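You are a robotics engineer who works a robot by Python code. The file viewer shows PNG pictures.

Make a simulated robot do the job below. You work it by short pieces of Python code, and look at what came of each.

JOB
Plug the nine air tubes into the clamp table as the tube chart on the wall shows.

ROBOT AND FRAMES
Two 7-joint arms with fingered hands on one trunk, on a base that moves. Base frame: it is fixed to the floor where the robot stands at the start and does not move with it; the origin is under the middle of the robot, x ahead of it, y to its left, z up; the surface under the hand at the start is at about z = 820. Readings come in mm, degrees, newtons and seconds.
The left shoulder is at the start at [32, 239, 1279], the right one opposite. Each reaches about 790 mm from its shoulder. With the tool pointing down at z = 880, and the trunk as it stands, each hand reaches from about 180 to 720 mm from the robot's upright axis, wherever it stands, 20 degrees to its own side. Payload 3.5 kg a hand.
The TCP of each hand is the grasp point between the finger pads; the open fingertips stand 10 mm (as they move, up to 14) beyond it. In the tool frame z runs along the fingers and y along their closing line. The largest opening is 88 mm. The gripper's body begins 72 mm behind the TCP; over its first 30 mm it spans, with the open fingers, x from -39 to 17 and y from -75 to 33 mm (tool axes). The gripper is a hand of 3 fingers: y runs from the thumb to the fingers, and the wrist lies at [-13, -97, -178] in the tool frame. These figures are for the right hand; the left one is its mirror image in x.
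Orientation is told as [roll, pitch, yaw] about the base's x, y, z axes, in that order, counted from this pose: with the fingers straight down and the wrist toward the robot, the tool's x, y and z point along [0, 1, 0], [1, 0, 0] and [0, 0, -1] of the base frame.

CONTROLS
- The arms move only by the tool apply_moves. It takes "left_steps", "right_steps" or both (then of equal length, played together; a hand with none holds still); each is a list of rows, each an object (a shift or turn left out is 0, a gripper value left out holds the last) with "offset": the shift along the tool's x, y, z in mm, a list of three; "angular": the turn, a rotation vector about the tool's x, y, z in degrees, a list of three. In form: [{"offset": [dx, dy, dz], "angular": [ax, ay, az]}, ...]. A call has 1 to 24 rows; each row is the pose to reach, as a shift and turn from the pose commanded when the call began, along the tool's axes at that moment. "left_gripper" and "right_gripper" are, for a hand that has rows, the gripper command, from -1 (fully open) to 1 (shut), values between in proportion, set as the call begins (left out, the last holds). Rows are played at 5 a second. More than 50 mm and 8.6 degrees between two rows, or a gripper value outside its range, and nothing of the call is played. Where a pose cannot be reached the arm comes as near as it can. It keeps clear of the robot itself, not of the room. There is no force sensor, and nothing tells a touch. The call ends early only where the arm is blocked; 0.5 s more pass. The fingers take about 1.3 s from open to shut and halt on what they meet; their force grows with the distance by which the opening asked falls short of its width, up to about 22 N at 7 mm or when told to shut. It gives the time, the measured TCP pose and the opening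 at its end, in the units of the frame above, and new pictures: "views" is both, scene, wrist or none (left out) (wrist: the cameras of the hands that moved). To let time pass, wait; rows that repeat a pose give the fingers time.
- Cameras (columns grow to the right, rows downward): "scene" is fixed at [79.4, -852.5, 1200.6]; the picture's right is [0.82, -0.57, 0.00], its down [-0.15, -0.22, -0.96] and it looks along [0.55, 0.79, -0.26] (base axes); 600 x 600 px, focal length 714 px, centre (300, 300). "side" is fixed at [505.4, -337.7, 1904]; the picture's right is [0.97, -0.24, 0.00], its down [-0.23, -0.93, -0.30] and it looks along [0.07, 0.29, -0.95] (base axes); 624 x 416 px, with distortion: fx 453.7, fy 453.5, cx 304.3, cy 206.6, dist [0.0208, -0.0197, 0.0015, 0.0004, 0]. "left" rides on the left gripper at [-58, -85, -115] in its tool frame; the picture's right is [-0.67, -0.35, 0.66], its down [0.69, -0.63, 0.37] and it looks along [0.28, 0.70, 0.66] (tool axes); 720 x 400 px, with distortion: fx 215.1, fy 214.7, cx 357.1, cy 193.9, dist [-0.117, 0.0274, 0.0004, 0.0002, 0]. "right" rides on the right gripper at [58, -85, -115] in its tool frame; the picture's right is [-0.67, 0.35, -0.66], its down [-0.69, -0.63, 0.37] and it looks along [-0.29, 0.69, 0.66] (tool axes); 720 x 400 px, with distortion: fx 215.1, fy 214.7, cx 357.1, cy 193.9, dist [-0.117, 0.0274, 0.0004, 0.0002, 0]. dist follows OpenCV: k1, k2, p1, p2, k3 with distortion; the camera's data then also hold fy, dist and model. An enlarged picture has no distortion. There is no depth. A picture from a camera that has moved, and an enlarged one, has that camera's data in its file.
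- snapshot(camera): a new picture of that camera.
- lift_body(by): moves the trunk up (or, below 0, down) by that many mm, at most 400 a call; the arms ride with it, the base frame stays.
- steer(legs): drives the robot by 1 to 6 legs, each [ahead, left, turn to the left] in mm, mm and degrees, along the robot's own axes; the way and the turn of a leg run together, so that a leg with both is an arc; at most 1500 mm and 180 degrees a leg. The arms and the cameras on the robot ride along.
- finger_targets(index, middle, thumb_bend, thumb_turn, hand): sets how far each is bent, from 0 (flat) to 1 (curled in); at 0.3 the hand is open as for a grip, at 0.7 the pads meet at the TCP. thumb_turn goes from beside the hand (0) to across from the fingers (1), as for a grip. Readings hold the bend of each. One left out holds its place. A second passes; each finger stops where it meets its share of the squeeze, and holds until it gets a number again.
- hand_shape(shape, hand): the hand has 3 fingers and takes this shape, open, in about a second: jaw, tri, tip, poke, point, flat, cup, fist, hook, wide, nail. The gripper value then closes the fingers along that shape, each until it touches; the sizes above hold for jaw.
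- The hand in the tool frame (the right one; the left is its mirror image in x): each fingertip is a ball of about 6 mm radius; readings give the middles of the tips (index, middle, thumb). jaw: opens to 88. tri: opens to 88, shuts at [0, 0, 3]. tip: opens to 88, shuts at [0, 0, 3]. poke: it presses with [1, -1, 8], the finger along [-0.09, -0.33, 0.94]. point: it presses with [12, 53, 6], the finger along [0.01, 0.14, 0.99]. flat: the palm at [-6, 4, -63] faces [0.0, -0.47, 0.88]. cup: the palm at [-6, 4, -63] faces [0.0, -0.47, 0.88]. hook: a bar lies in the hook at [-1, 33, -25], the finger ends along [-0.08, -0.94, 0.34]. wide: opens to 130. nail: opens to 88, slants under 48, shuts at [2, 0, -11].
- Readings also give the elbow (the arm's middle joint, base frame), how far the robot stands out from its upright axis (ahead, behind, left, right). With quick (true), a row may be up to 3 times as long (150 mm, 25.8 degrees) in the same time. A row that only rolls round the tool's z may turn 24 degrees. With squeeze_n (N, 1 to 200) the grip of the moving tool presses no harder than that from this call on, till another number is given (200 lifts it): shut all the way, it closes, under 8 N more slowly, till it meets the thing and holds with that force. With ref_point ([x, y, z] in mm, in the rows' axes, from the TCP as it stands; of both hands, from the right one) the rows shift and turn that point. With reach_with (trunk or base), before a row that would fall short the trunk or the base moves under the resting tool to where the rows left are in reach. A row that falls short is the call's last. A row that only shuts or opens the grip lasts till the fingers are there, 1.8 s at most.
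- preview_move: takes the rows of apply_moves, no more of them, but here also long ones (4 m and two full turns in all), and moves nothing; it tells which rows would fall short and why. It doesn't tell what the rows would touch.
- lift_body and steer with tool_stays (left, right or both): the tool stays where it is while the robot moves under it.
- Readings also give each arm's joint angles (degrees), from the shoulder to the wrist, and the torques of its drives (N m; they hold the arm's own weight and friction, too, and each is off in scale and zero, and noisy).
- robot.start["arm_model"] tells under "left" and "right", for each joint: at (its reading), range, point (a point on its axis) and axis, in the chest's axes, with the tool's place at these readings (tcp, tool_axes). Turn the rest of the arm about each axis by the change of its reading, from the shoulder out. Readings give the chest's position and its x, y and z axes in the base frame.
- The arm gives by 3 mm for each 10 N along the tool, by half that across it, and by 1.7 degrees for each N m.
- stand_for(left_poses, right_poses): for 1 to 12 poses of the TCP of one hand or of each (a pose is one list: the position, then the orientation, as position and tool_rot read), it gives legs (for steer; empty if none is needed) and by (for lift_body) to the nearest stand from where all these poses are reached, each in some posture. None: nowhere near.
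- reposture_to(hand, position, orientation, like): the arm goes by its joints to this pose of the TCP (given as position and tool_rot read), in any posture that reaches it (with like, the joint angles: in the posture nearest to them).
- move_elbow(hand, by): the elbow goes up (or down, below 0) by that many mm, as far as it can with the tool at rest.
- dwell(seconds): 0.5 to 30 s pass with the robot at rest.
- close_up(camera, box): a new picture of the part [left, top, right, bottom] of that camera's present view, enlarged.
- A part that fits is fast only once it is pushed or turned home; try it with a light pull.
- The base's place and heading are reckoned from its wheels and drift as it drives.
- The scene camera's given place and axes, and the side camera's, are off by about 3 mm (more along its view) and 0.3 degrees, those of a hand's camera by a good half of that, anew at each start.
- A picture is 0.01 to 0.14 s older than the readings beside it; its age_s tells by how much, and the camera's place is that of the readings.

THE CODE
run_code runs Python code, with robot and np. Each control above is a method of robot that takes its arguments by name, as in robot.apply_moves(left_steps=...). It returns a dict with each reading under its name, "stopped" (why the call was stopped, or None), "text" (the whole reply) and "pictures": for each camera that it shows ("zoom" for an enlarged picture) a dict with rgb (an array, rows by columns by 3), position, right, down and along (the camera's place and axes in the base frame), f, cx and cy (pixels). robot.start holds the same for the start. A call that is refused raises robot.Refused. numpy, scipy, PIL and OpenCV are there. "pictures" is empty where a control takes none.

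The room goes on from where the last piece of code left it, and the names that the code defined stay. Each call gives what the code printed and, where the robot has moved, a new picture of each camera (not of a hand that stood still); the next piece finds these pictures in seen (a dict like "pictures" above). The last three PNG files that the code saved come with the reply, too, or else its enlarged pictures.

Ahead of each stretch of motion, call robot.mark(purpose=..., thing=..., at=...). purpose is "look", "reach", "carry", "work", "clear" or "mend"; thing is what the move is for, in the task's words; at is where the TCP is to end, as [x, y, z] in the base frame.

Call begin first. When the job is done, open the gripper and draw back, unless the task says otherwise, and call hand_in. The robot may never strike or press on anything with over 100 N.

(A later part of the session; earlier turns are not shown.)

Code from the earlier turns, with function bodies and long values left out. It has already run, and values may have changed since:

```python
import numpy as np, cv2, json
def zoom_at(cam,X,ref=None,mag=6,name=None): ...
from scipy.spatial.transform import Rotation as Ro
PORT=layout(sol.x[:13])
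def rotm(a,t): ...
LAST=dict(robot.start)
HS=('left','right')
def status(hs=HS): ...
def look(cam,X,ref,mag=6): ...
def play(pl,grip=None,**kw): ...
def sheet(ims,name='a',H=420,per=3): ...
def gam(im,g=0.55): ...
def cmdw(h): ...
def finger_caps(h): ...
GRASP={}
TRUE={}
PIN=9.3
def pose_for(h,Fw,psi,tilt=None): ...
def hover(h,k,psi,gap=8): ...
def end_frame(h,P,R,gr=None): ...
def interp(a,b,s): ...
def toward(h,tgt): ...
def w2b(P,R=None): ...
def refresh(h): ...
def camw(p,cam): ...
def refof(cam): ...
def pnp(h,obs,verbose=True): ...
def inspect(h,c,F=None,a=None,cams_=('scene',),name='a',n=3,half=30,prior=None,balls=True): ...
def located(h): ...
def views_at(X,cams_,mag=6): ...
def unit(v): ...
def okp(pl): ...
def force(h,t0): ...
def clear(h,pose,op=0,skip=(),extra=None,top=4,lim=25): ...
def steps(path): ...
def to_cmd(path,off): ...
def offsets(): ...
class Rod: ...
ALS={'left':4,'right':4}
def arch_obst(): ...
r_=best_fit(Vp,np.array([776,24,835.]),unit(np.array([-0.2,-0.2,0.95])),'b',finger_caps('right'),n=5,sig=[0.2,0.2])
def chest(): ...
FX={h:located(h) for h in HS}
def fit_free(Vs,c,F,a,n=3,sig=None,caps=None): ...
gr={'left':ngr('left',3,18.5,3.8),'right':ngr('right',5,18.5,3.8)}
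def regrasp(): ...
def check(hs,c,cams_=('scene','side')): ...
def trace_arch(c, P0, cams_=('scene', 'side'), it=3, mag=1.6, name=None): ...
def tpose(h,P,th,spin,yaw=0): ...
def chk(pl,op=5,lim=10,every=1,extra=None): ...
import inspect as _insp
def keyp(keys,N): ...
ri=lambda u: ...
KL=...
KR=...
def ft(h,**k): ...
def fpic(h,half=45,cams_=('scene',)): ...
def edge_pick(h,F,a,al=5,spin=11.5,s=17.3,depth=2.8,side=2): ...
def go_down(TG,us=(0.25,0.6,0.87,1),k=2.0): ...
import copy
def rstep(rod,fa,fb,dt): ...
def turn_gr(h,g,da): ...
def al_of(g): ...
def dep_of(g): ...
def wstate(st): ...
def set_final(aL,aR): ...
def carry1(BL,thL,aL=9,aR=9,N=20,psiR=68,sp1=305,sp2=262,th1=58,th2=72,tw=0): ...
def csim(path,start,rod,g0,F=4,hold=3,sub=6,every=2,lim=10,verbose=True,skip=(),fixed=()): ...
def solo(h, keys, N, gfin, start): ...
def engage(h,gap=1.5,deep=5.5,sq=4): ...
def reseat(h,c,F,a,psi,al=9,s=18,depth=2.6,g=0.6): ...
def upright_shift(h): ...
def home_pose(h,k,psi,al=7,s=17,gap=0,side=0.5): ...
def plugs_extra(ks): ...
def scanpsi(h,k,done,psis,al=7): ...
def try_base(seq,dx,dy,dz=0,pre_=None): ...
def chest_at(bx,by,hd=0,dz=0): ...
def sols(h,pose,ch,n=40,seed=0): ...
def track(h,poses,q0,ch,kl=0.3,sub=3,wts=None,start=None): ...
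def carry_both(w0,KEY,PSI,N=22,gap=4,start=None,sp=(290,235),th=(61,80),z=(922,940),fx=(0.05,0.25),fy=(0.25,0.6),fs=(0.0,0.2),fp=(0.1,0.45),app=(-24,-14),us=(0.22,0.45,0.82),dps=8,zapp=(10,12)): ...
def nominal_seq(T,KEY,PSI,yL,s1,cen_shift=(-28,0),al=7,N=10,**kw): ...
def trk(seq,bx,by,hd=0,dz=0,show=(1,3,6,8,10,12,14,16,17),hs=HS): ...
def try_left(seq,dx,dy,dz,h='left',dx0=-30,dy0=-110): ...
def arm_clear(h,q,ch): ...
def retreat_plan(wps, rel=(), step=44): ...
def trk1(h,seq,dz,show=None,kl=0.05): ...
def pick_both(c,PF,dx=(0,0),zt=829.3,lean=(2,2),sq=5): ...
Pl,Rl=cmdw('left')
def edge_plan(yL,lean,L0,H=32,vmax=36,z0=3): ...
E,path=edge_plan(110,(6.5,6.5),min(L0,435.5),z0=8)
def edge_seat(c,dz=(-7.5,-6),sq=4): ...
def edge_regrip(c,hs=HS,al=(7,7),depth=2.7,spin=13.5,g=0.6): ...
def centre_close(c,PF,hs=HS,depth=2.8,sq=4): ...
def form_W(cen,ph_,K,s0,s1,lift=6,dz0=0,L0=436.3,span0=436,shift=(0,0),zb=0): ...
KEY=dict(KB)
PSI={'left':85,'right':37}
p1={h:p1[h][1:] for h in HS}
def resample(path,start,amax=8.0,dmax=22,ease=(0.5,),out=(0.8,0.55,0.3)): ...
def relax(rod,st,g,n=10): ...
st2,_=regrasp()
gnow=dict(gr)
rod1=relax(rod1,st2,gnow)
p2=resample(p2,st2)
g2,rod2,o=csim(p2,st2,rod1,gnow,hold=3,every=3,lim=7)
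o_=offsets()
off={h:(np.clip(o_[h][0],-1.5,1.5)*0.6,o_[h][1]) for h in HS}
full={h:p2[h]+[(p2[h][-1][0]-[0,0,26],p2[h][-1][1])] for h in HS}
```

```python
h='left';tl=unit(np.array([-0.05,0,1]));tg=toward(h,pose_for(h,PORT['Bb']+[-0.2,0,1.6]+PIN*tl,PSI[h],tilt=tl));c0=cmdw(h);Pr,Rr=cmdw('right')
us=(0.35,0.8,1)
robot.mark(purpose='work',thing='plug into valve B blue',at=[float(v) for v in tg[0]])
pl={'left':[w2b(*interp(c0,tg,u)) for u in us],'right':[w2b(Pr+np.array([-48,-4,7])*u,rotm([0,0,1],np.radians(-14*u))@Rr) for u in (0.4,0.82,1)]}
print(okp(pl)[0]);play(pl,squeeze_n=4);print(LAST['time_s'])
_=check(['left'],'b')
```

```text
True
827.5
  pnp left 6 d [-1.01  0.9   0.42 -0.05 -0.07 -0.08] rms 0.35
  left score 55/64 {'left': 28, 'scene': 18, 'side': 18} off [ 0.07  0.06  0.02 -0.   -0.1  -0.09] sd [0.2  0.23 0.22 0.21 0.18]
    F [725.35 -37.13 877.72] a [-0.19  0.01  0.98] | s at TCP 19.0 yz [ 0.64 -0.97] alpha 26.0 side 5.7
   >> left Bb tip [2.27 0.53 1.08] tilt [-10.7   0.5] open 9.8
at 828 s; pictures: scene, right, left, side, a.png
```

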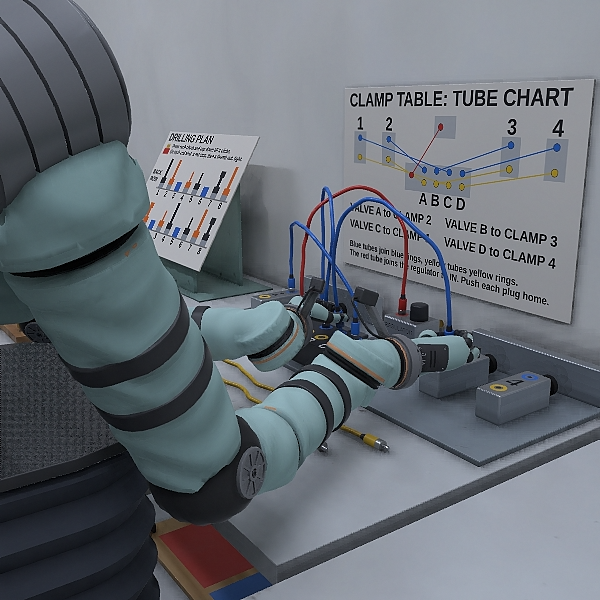

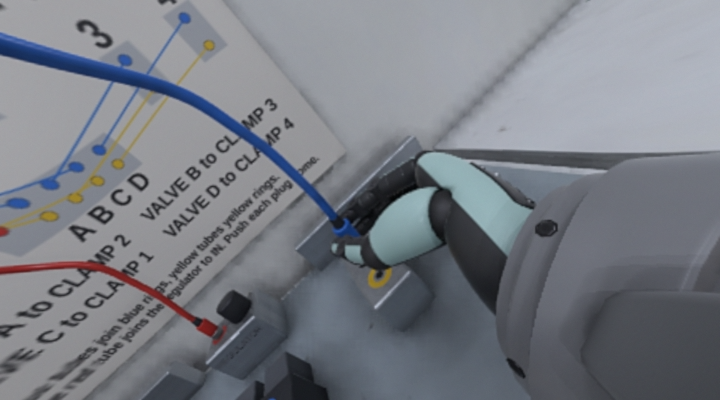

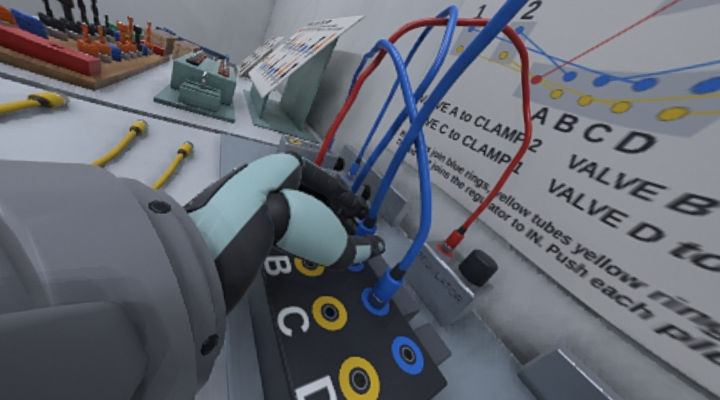

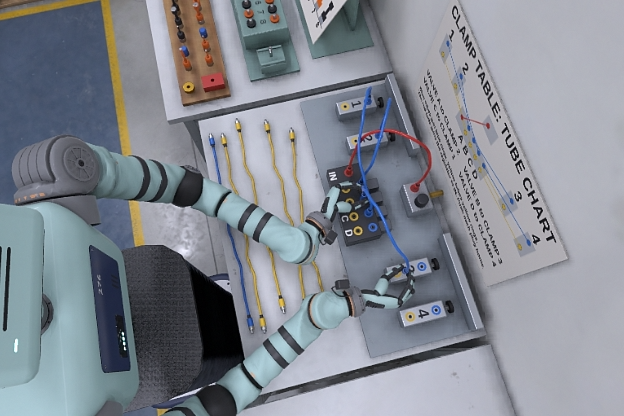

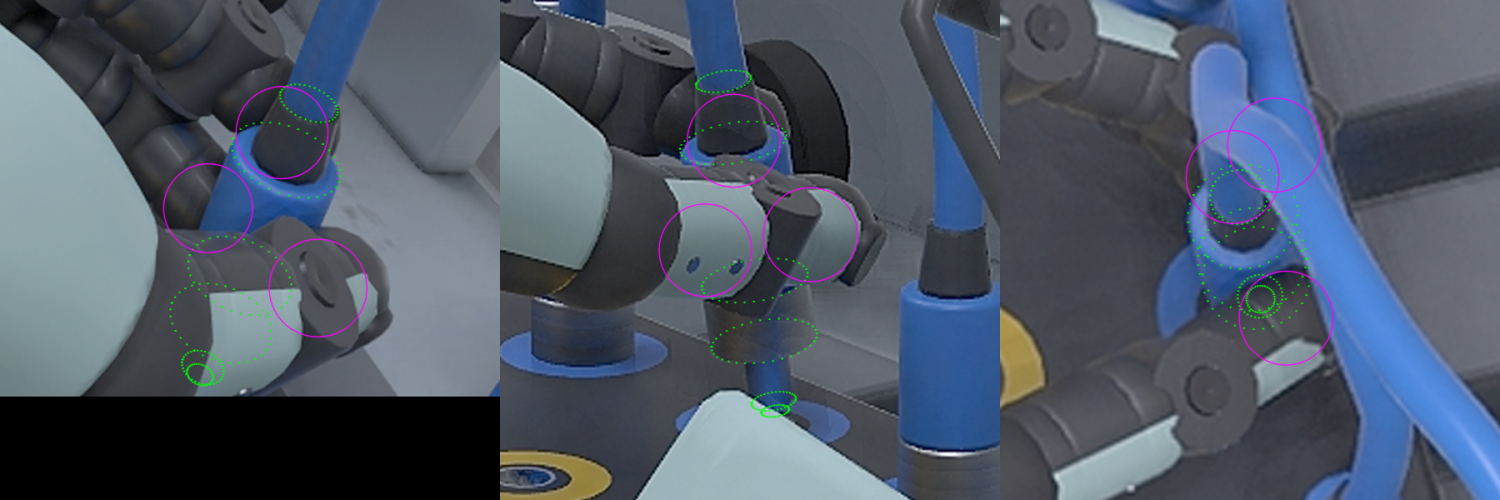

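```python
t0L=np.array(LAST['left_joint torques']);P,R=cmdw('left')
rows=[(-2.4,-0.5,-0.3),(-2.8,-0.5,-2.2),(-2.2,-0.5,-3.8),(0.2,-0.5,-4.4),(2.2,-0.5,-4.6)]
play({'left':[w2b(P+np.array(d),R) for d in rows]},squeeze_n=4);print(LAST['time_s'],force('left',t0L))
_=check(['left'],'b')
```

```text
829.5 [-0.3  0.   0.1]
  pnp left 6 d [-0.74 -1.08  1.29 -0.05 -0.07 -0.09] rms 0.33
  left score 7/18 {'left': 3, 'scene': 0, 'side': 15} off [ 0.04  0.03 -0.   -0.   -0.04 -0.04] sd [0.3  0.31 0.41 0.32 0.27]
    F [731.8  -53.87 892.48] a [-0.47  0.23  0.85] | s at TCP -7.6 yz [-17.76  12.64] alpha 43.7 side 16.2
   >> left Bb tip [ 11.37 -18.26  17.06] tilt [-27.   13.1] open 7.7
at 830 s; pictures: scene, left, side, a.png
```

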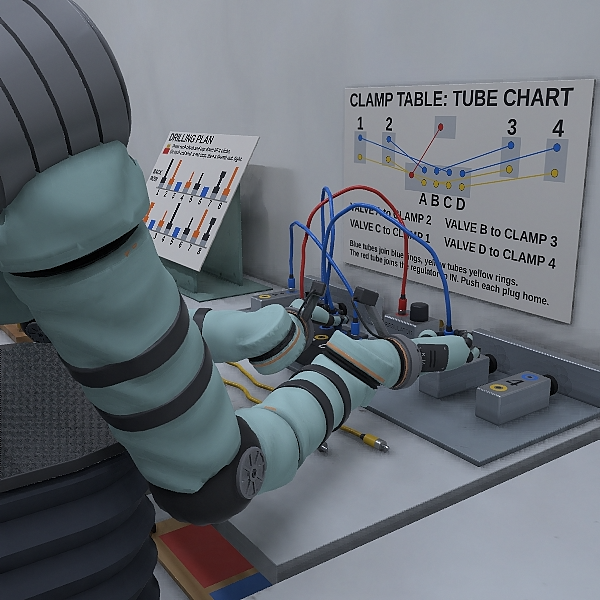

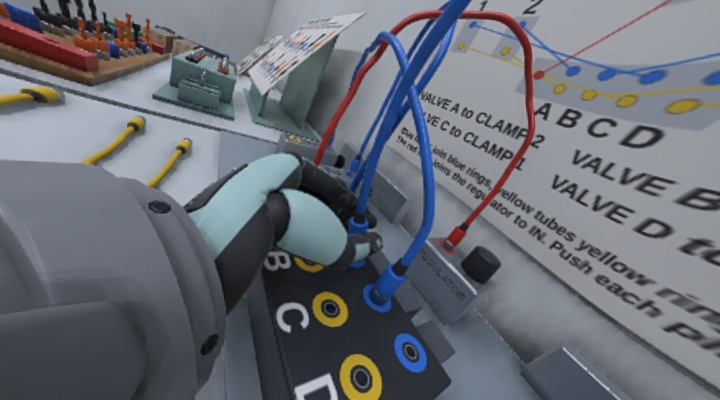

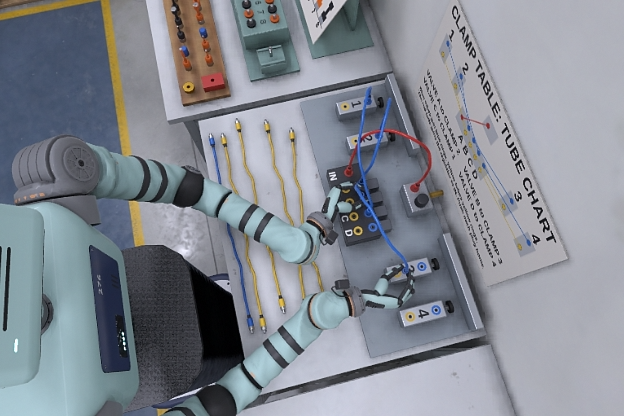

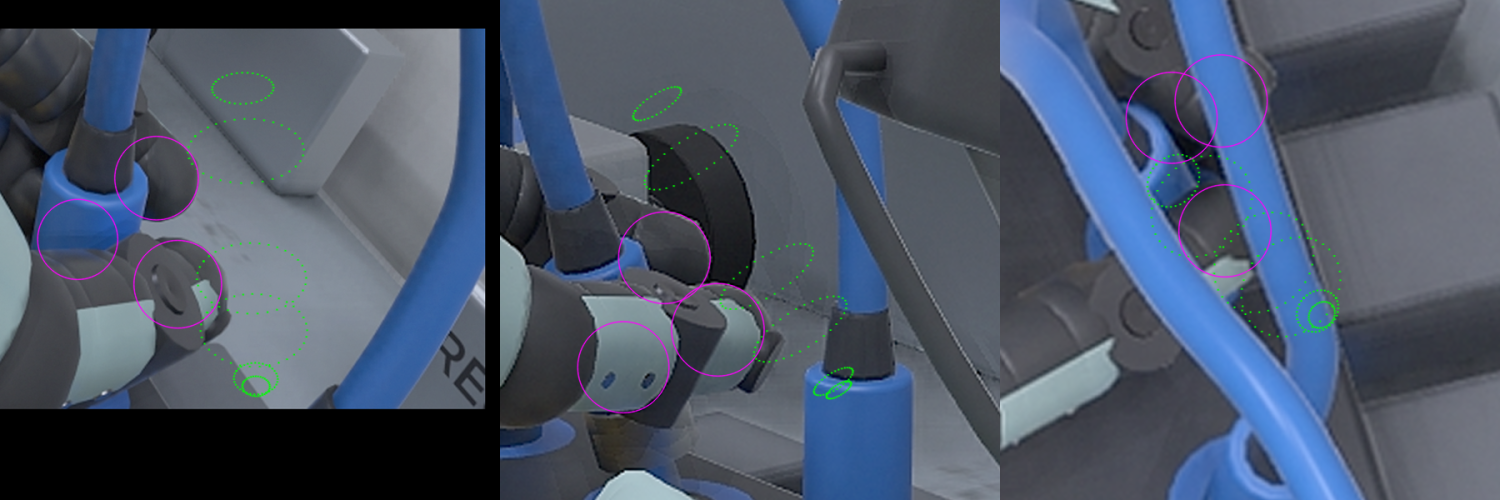

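```python
print(LAST['left_fingertips'],LAST['left_bend'])
FX['left']=located('left');X=PORT['Bb']+[-4,0,20]
Vs=views_at(X,['left','scene','side'],6);best=None
for dx in (-6,-3,0):
    for tl in (-10,-18,-26):
        a0=np.array([np.sin(np.radians(tl)),0.03,np.cos(np.radians(tl))])
        try: F,a,s_,n_=fit_free(Vs,'b',PORT['Bb']+[dx,0,-1]+PIN*a0,unit(a0),n=1,caps=finger_caps('left'))
        except Exception: continue
        if best is None or s_>best[2]: best=(F,a,s_,n_)
print(best)
F,a=inspect('left','b',best[0],best[1],cams_=('scene','side'),half=35);print(F-PIN*a-PORT['Bb'],np.degrees(np.arcsin(a[:2])))
```

```text
[[-5.2, 7.9, 3.0], [9.8, 9.8, 3.4], [-1.3, -7.2, 2.1]] [0.69, 0.67, 0.67, 1.0]
(array([722.69, -36.48, 875.02]), array([-0.3 ,  0.09,  0.95]), np.float64(49.16610268591817), 69)
  pnp left 6 d [-0.47 -0.15  0.89 -0.03 -0.03 -0.08] rms 0.26
  left score 48/66 {'left': 28, 'scene': 14, 'side': 24} off [ 0.04  0.06 -0.01 -0.01 -0.04 -0.06] sd [0.2  0.25 0.27 0.33 0.23]
    F [722.42 -36.88 874.75] a [-0.28  0.11  0.95] | s at TCP 19.9 yz [ 2.17 -8.36] alpha 31.9 side 10.6
[ 0.24 -0.12 -1.62] [-16.49   6.08]
at 830 s; pictures: a.png
```

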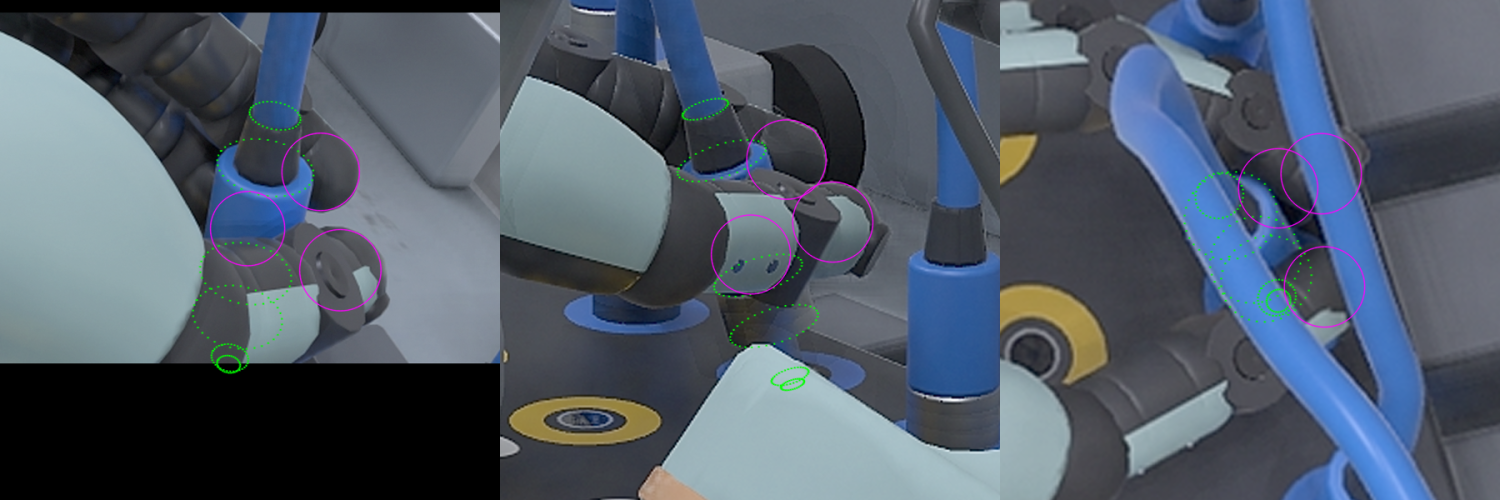

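```python
Fn,an=F.copy(),a.copy();inspect('right','b',name=None)
def pinned(rod,tip,a0,fbs,n=40,kk=0.02,wp=8.0):
    # left end pivots about the pin's tip; wp: weight of the plug in rod units
    rod=copy.deepcopy(rod);fa=end_frame('left',*TRUE['left'],GRASP['left']);R=fa[1];out=[]
    for i in range(n):
        fb=fbs[min(i,len(fbs)-1)]
        for k in range(3):
            a_=R[:,2];B=tip+(PIN+34)*a_;rstep(rod,(B,R),fb,0.033)
            f=rod.f+[0,0,-rod.wg];M=rod.mL+np.cross((B-tip)/rod.L,f*0+np.array([rod.f[0],rod.f[1],rod.f[2]-rod.wg*(1-0.5/rod.n)]))+np.cross(24*a_/rod.L,[0,0,-wp]);M=M-a_*(M@a_)
            R=Ro.from_rotvec(np.clip(kk*M,-0.03,0.03)).as_matrix()@R
        out.append((np.degrees(np.arcsin(R[:2,2])).round(),rod.P[12].round()))
    return out,rod
rodc=copy.deepcopy(rod2);stn={h:TRUE[h] for h in HS};rodc=relax(rodc,stn,{h:GRASP[h] for h in HS},n=20);tip=Fn-PIN*an
print(rodc.P[[2,4,6,8,12]].round(),rodc.f,rodc.mL)
Pr,Rr=TRUE['right']
for dx,dpsi in ((0,0),(25,7),(48,14),(70,14)):
    fbs=[end_frame('right',Pr+np.array([dx,0,0])*min(1,i/6),rotm([0,0,1],np.radians(dpsi*min(1,i/6)))@Rr,GRASP['right']) for i in range(7)]
    o_,_r=pinned(rodc,tip,an,fbs);print(dx,[(x[0].tolist(),x[1][0]) for x in o_[4::9]])
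```

```text
pnp right 2 d [-0.51 -0.15 -0.7   0.04 -0.02 -0.06] rms 0.4
  right score 46/51 {'right': 30, 'scene': 21} off [-0.15 -0.05  0.01  0.02] sd [0.63 0.53 0.33 0.12 0.31]
    F [ 759.15 -229.24  889.63] a [-0.15 -0.07  0.99] | s at TCP 16.3 yz [-0.06  1.53] alpha 15.8 side -4.5
[[ 701.  -31.  942.]
 [ 690.  -34.  976.]
 [ 680.  -45. 1009.]
 [ 673.  -69. 1035.]
 [ 679. -132. 1072.]] [-2.65 12.59 14.66] [ 0.8  -0.83  0.22]
0 [([-37.0, 6.0], np.float64(647.0)), ([-69.0, -7.0], np.float64(592.0)), ([-74.0, -16.0], np.float64(591.0)), ([-67.0, -20.0], np.float64(579.0))]
25 [([-36.0, 4.0], np.float64(658.0)), ([-63.0, -13.0], np.float64(611.0)), ([-67.0, -23.0], np.float64(612.0)), ([-61.0, -27.0], np.float64(600.0))]
48 [([-35.0, 0.0], np.float64(665.0)), ([-60.0, -19.0], np.float64(641.0)), ([-59.0, -31.0], np.float64(621.0)), ([-56.0, -32.0], np.float64(635.0))]
70 [([-32.0, -2.0], np.float64(675.0)), ([-51.0, -21.0], np.float64(666.0)), ([-55.0, -35.0], np.float64(641.0)), ([-52.0, -37.0], np.float64(655.0))]
at 830 s; pictures: 5931_zoom.png, 5933_zoom.png, 5934_zoom.png
```

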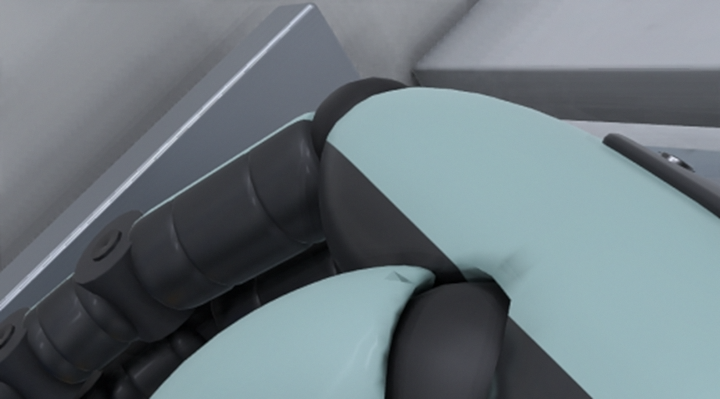

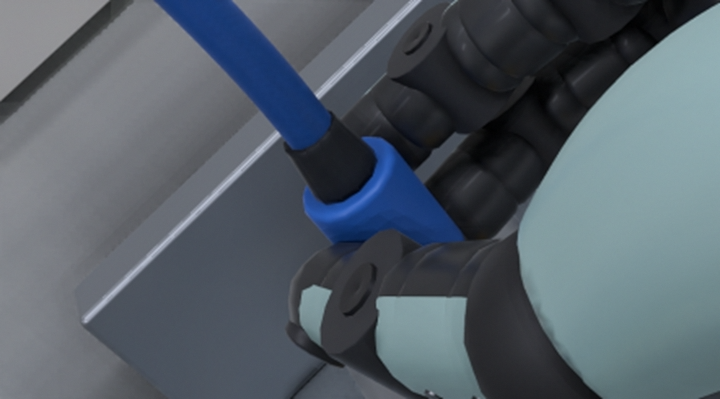

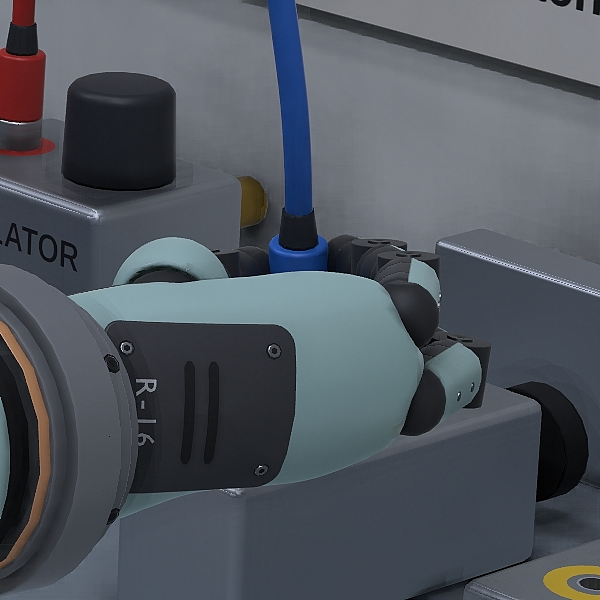

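```python
Qn=trace_arch('b',np.array([rodc.P[0]+(rodc.P[i]-rodc.P[0])*1 for i in range(25)])+np.sin(np.linspace(0,np.pi,25))[:,None]*[25,0,0],name='a');print(Qn[[2,4,6,8,12]].round())
gR=GRASP['right'];ALS['right']=al_of(gR);hR=hover('right','3b',37,gap=-9)
rodd=copy.deepcopy(rodc);rodd.obst=arch_obst()[::2]+[2.5,0,0];fa=end_frame('left',*TRUE['left'],GRASP['left'])
for i in range(1,41): rstep(rodd,fa,end_frame('right',*interp(TRUE['right'],hR,min(1,i/15)),gR),0.066)
print(rodd.P[[2,4,6,8,12]].round(),TRUE['left'][1].T@rodd.mL/0.41)
for wp in (4,8):
    o_,_r=pinned(rodd,tip,an,[end_frame('right',*hR,gR)],wp=wp);print([(x[0].tolist(),x[1][0]) for x in o_[1::6]])
```

```text
[[ 708.  -33.  944.]
 [ 702.  -39.  985.]
 [ 696.  -49. 1024.]
 [ 691.  -71. 1051.]
 [ 692. -134. 1079.]]
[[ 703.  -32.  942.]
 [ 698.  -37.  978.]
 [ 697.  -51. 1011.]
 [ 702.  -77. 1036.]
 [ 734. -136. 1064.]] [-1.89  1.55  2.9 ]
[([-19.0, 5.0], np.float64(730.0)), ([-30.0, -1.0], np.float64(708.0)), ([-41.0, -6.0], np.float64(690.0)), ([-51.0, -12.0], np.float64(670.0)), ([-61.0, -19.0], np.float64(654.0)), ([-64.0, -25.0], np.float64(645.0)), ([-62.0, -28.0], np.float64(642.0))]
[([-20.0, 5.0], np.float64(729.0)), ([-30.0, -2.0], np.float64(700.0)), ([-40.0, -7.0], np.float64(679.0)), ([-52.0, -15.0], np.float64(655.0)), ([-61.0, -23.0], np.float64(638.0)), ([-61.0, -29.0], np.float64(631.0)), ([-57.0, -32.0], np.float64(630.0))]
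at 830 s; pictures: a.png
```

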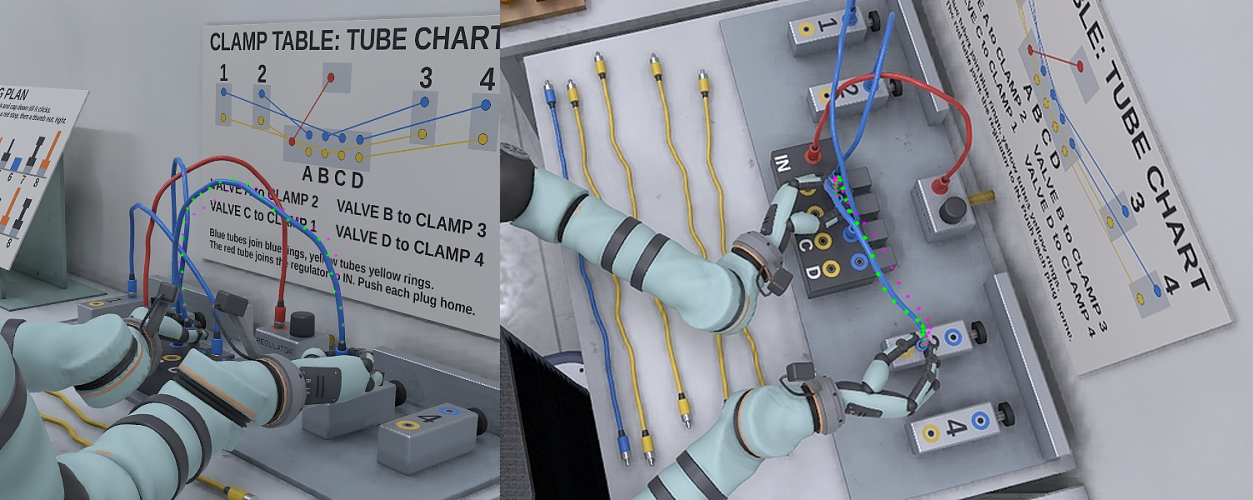

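```python
h='right';tg=toward(h,hover(h,'3b',37,3.0));c0=cmdw(h)
rows=[interp(c0,tg,u) for u in (0.25,0.6,0.88,1)];rows=[(P+[0,0,z],R) for (P,R),z in zip(rows,(1,3,2,0))]
print(clear(h,rows[-1],top=3,lim=10),clear(h,(rows[-1][0]-[0,0,14],rows[-1][1]),top=3,lim=10))
robot.mark(purpose='carry',thing='blue tube B-3 to clamp 3 blue',at=[float(v) for v in tg[0]])
play({h:[w2b(*p) for p in rows]},squeeze_n=4);print(LAST['time_s'])
_=check(['right'],'b')
F,a=inspect('left','b',Fn,an,cams_=('scene','side'),name='b',half=35);print(F-PIN*a-PORT['Bb'],np.degrees(np.arcsin(a[:2])))
```

```text
[] [(-1.1, 'middle', 'clamp3'), (7.9, 'middle', 'pad3'), (9.1, 'thumb', 'clamp3')]
831.3
  pnp right 2 d [-0.25 -1.45 -1.83 -0.01 -0.   -0.04] rms 0.18
  right score 11/12 {'right': 7, 'scene': 5, 'side': 0} off [-0.04 -0.13 -0.01  0.01  0.    0.  ] sd [2.26 1.24 0.95 1.2  1.64]
    F [ 808.05 -223.06  878.74] a [0.4  0.48 0.78] | s at TCP 18.0 yz [ 0.32 16.98] alpha -22.8 side -1.8
   >> right 3b tip [-1.8  -1.5   3.95] tilt [23.  27.5] open 8.4
  pnp left 8 d [-0.43 -1.24  1.1  -0.03 -0.09 -0.09] rms 0.29
  left score 7/10 {'left': 0, 'scene': 4, 'side': 6} off [ 0.   -0.   -0.03 -0.    0.03  0.01] sd [0.3  0.3  0.35 0.36 0.32]
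    F [711.43 -32.62 891.74] a [-0.32 -0.68  0.66] | s at TCP 5.7 yz [  0.41 -15.86] alpha 26.5 side -39.1
[-10.41  11.46  18.11] [-18.68 -42.97]
at 850 s; pictures: scene, right, left, side, a.png, b.png
```

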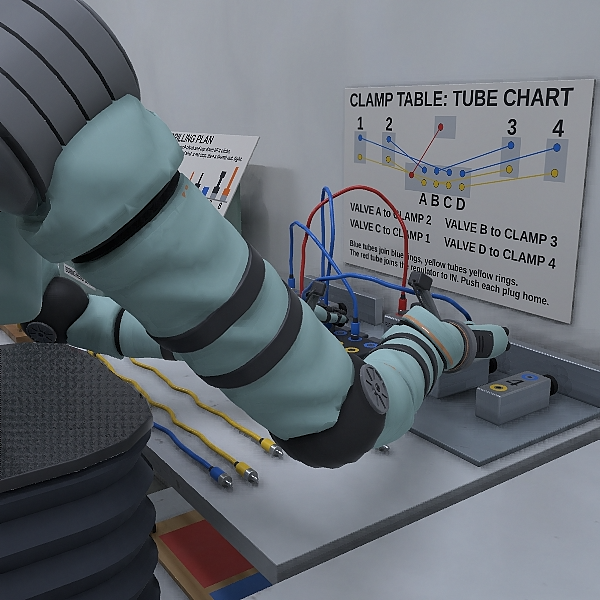

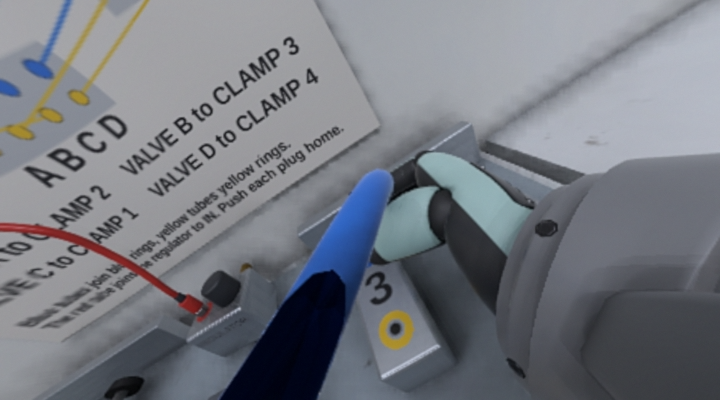

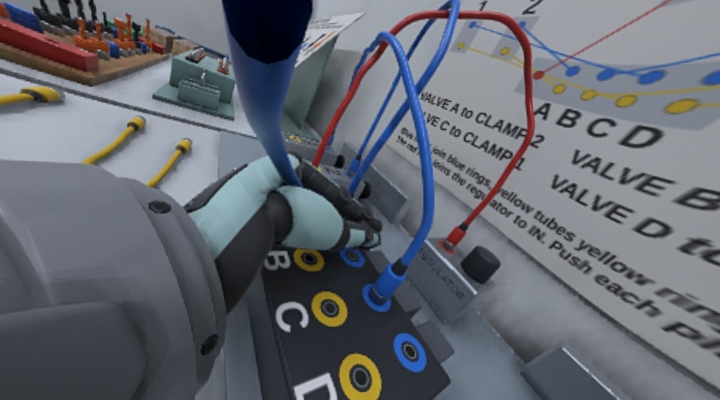

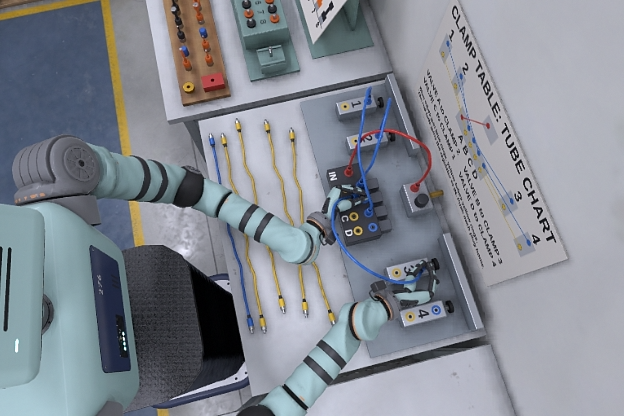

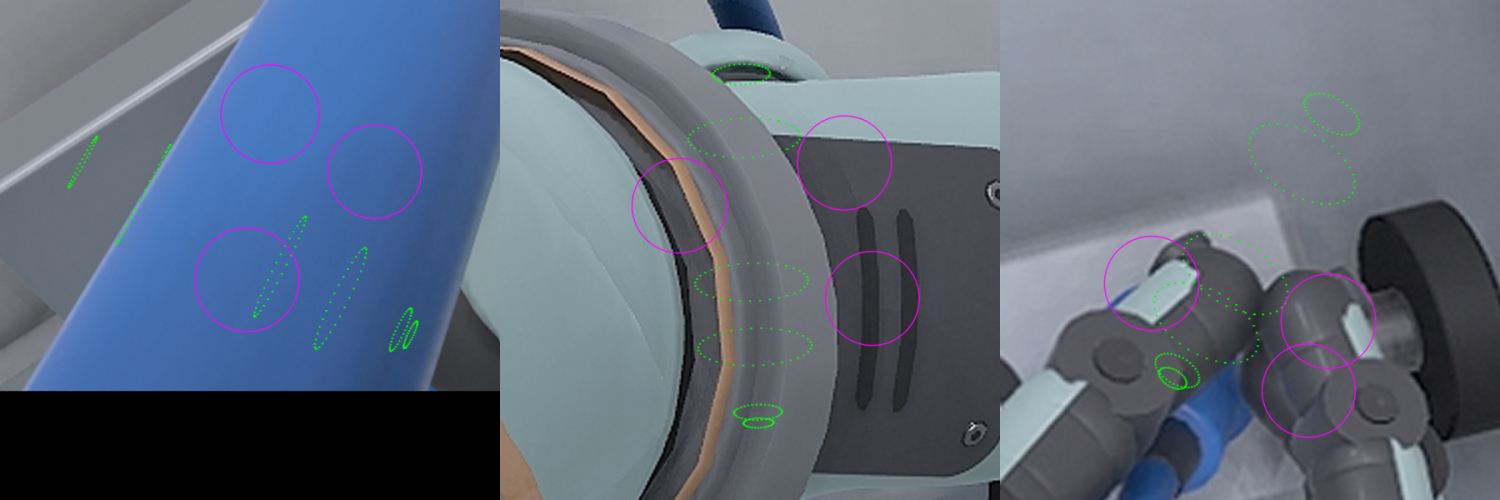

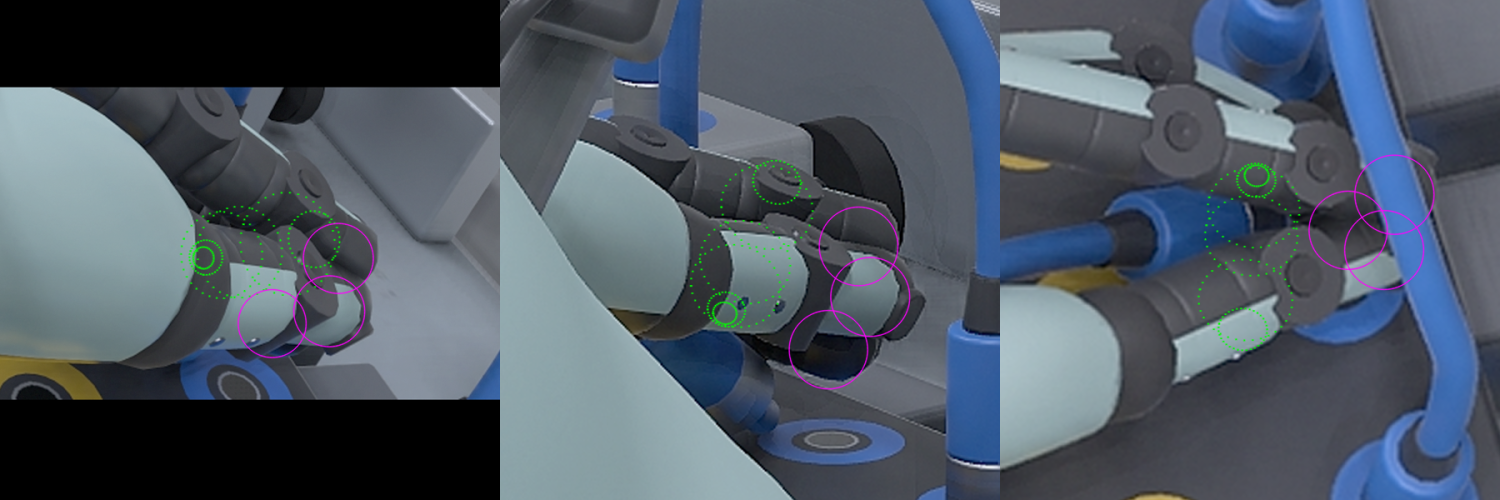

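```python
v=[look(c,np.array([700,-140,910.]),refof(c),m)[1] for c,m in (('scene',2.2),('side',3))]
sheet([gam(p['rgb'],0.7) for p in v],'a',H=760,per=2)
status(); print(LAST['time_s'])
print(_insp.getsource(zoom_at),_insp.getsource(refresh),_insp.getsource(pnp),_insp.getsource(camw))
```

```text
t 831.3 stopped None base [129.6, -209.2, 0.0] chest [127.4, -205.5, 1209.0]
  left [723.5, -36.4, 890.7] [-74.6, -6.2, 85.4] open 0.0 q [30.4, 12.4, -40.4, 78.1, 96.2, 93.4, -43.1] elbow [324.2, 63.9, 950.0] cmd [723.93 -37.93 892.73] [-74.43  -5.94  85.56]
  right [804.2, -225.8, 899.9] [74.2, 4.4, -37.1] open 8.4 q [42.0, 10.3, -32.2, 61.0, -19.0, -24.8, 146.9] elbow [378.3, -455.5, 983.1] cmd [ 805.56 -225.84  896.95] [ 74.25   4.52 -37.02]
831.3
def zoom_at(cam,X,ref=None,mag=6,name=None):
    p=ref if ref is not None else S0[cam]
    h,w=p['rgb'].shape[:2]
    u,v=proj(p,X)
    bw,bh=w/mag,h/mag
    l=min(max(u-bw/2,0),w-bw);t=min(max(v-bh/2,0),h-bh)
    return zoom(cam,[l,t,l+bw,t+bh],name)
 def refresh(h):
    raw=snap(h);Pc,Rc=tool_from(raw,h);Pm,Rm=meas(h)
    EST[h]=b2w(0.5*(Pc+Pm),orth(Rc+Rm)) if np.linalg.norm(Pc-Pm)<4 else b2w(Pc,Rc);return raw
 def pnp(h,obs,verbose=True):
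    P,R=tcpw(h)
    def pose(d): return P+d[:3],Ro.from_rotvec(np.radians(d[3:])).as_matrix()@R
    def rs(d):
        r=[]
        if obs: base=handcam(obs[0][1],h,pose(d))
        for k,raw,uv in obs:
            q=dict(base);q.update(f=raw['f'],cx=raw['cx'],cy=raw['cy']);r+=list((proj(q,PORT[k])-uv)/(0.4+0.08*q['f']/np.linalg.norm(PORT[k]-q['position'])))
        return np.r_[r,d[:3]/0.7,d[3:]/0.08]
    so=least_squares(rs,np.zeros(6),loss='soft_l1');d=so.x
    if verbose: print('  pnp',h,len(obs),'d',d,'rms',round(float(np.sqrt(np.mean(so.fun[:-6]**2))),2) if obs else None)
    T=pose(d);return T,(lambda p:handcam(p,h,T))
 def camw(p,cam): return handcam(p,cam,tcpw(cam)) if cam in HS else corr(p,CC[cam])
at 853 s; pictures: a.png
```

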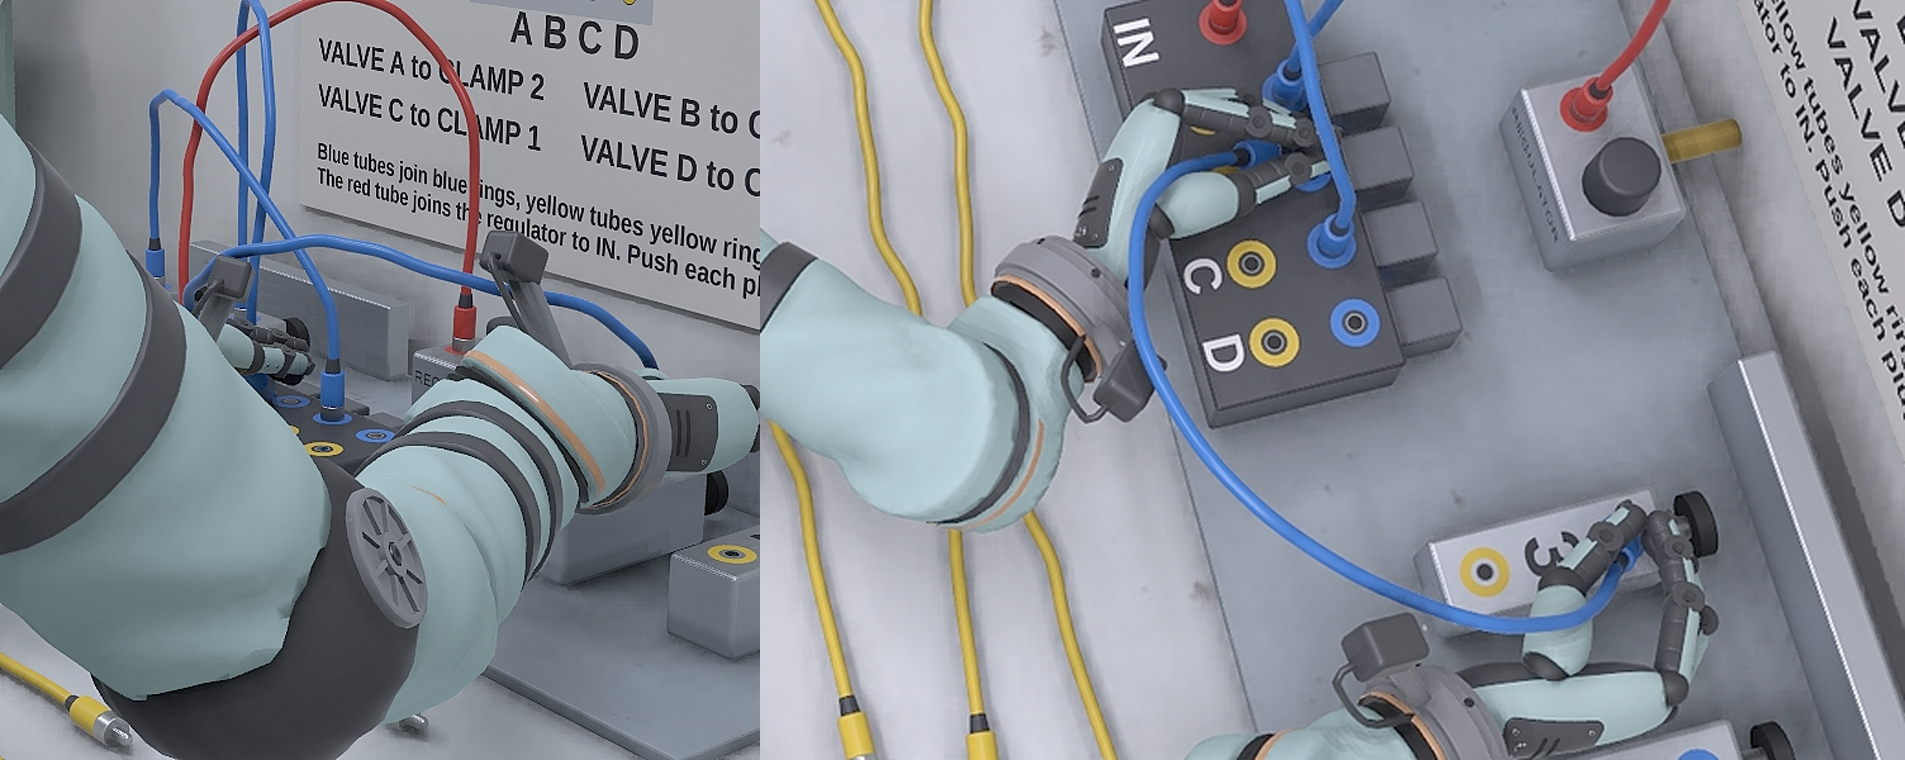

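```python
def tnow(): return robot.snapshot(camera='side')['time_s']
r_=robot.snapshot(camera='side');print([k for k in r_ if k!='pictures'][:6],r_['time_s'])
resync_=False
Pl,Rl=cmdw('left');Pr,Rr=cmdw('right')
KL=[(0,(Pl,Rl)),(0.1,(Pl+[-3,0,20],Rl)),(0.25,(Pl+[-48,2,32],rotm([0,0,1],np.radians(-8))@Rl)),(0.5,tpose('left',[640,5,925],76,42)),(0.75,tpose('left',[630,35,922],72,6)),(1,tpose('left',[632,55,905],54,-19))]
KR=[(0,(Pr,Rr)),(0.1,(Pr+[-2,-1,20],Rr)),(0.25,(Pr+[-45,-14,30],Rr)),(0.5,tpose('right',[700,-270,925],70,28)),(0.75,tpose('right',[660,-285,920],60,10)),(1,tpose('right',[645,-295,905],45,-2))]
path=resample({'left':keyp(KL,60),'right':keyp(KR,60)},{h:cmdw(h) for h in HS},amax=7.5,dmax=18);print(len(path['left']))
plA={h:[w2b(*p) for p in path[h]] for h in HS};print(okp(plA));chk(plA,op=-2,lim=6)
KL2=[(0,KL[-1][1]),(0.45,tpose('left',[645,75,882],28,-16)),(0.8,tpose('left',[658,84,856],8,-5)),(1,tpose('left',[664,86,844],2,0))]
KR2=[(0,KR[-1][1]),(0.45,tpose('right',[648,-300,882],25,-4)),(0.8,tpose('right',[658,-300,856],8,-2)),(1,tpose('right',[664,-300,844],2,0))]
pathB=resample({'left':keyp(KL2,40),'right':keyp(KR2,40)},{h:path[h][-1] for h in HS},amax=7.5,dmax=14);plB={h:[w2b(*p) for p in pathB[h]] for h in HS}
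print(okp({h:plA[h]+plB[h] for h in HS}));chk(plB,op=-2,lim=6)
```

```text
Traceback (most recent call last):
  File "code429", line 2, in <module>
    r_=robot.snapshot(camera='side');print([k for k in r_ if k!='pictures'][:6],r_['time_s'])
                                                                                ~~^^^^^^^^^^
KeyError: 'time_s'
at 855 s; pictures: none, as the robot has not moved
```

```python
print({k:(v if k!='pictures' else {c:[x for x in p if x!='rgb'] for c,p in v.items()}) for k,v in r_.items()})
Pl,Rl=cmdw('left');Pr,Rr=cmdw('right')
KL=[(0,(Pl,Rl)),(0.1,(Pl+[-3,0,20],Rl)),(0.25,(Pl+[-48,2,32],rotm([0,0,1],np.radians(-8))@Rl)),(0.5,tpose('left',[640,5,925],76,42)),(0.75,tpose('left',[630,35,922],72,6)),(1,tpose('left',[632,55,905],54,-19))]
KR=[(0,(Pr,Rr)),(0.1,(Pr+[-2,-1,20],Rr)),(0.25,(Pr+[-45,-14,30],Rr)),(0.5,tpose('right',[700,-270,925],70,28)),(0.75,tpose('right',[660,-285,920],60,10)),(1,tpose('right',[645,-295,905],45,-2))]
path=resample({'left':keyp(KL,60),'right':keyp(KR,60)},{h:cmdw(h) for h in HS},amax=7.5,dmax=18);print(len(path['left']))
plA={h:[w2b(*p) for p in path[h]] for h in HS};print(okp(plA));chk(plA,op=-2,lim=6)
KL2=[(0,KL[-1][1]),(0.45,tpose('left',[645,75,882],28,-16)),(0.8,tpose('left',[658,84,856],8,-5)),(1,tpose('left',[664,86,844],2,0))]
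KR2=[(0,KR[-1][1]),(0.45,tpose('right',[648,-300,882],25,-4)),(0.8,tpose('right',[658,-300,856],8,-2)),(1,tpose('right',[664,-300,844],2,0))]
pathB=resample({'left':keyp(KL2,40),'right':keyp(KR2,40)},{h:path[h][-1] for h in HS},amax=7.5,dmax=14);plB={h:[w2b(*p) for p in pathB[h]] for h in HS}
print(okp({h:plA[h]+plB[h] for h in HS}));chk(plB,op=-2,lim=6)
```

```text
{'stopped': None, 'text': 'taken', 'taken': '', 'pictures': {'side': ['position', 'right', 'down', 'along', 'f', 'cx', 'cy', 'fy', 'dist', 'model', 'age_s']}}
20
(True, 'every row is in reach')
  left []
  right []
(True, 'every row is in reach')
  left [(9, (4.3, 'middle', 'plate'))]
  right [(9, (4.3, 'middle', 'plate'))]
at 858 s; pictures: scene, side
```

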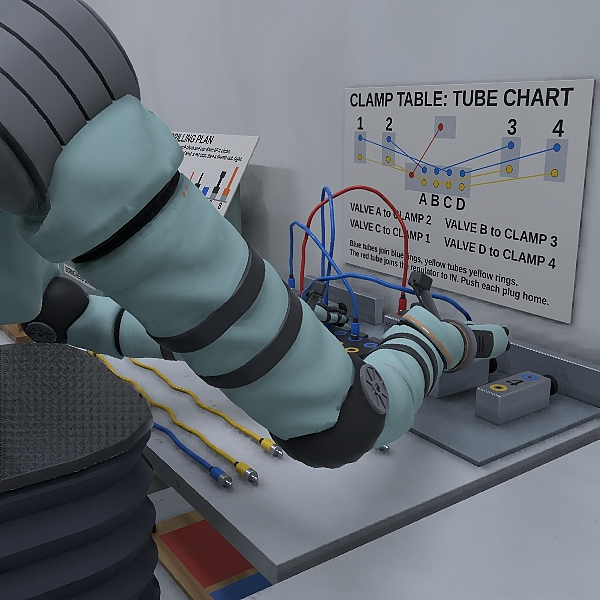

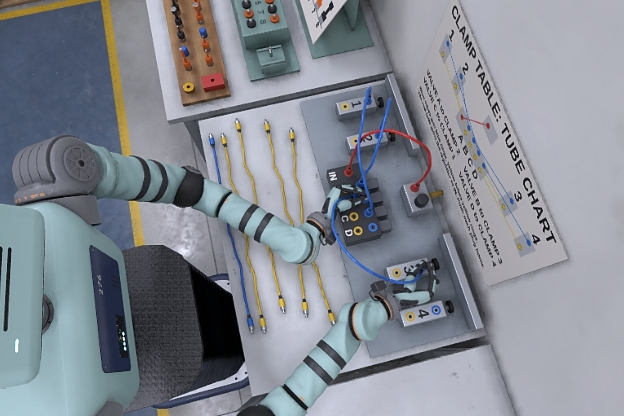

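```python
robot.mark(purpose='mend',thing='blue tube B-3, lay it back on the plate',at=[664.,-300.,844.])
play({h:plA[h][:7] for h in HS},squeeze_n=8)
v=[look(c,np.array([660,-140,910.]),refof(c),m)[1] for c,m in (('scene',2.2),('side',2.8))]
sheet([gam(p['rgb'],0.7) for p in v],'a',H=700,per=2)
```

```text
at 862 s; pictures: scene, right, left, side, a.png
```

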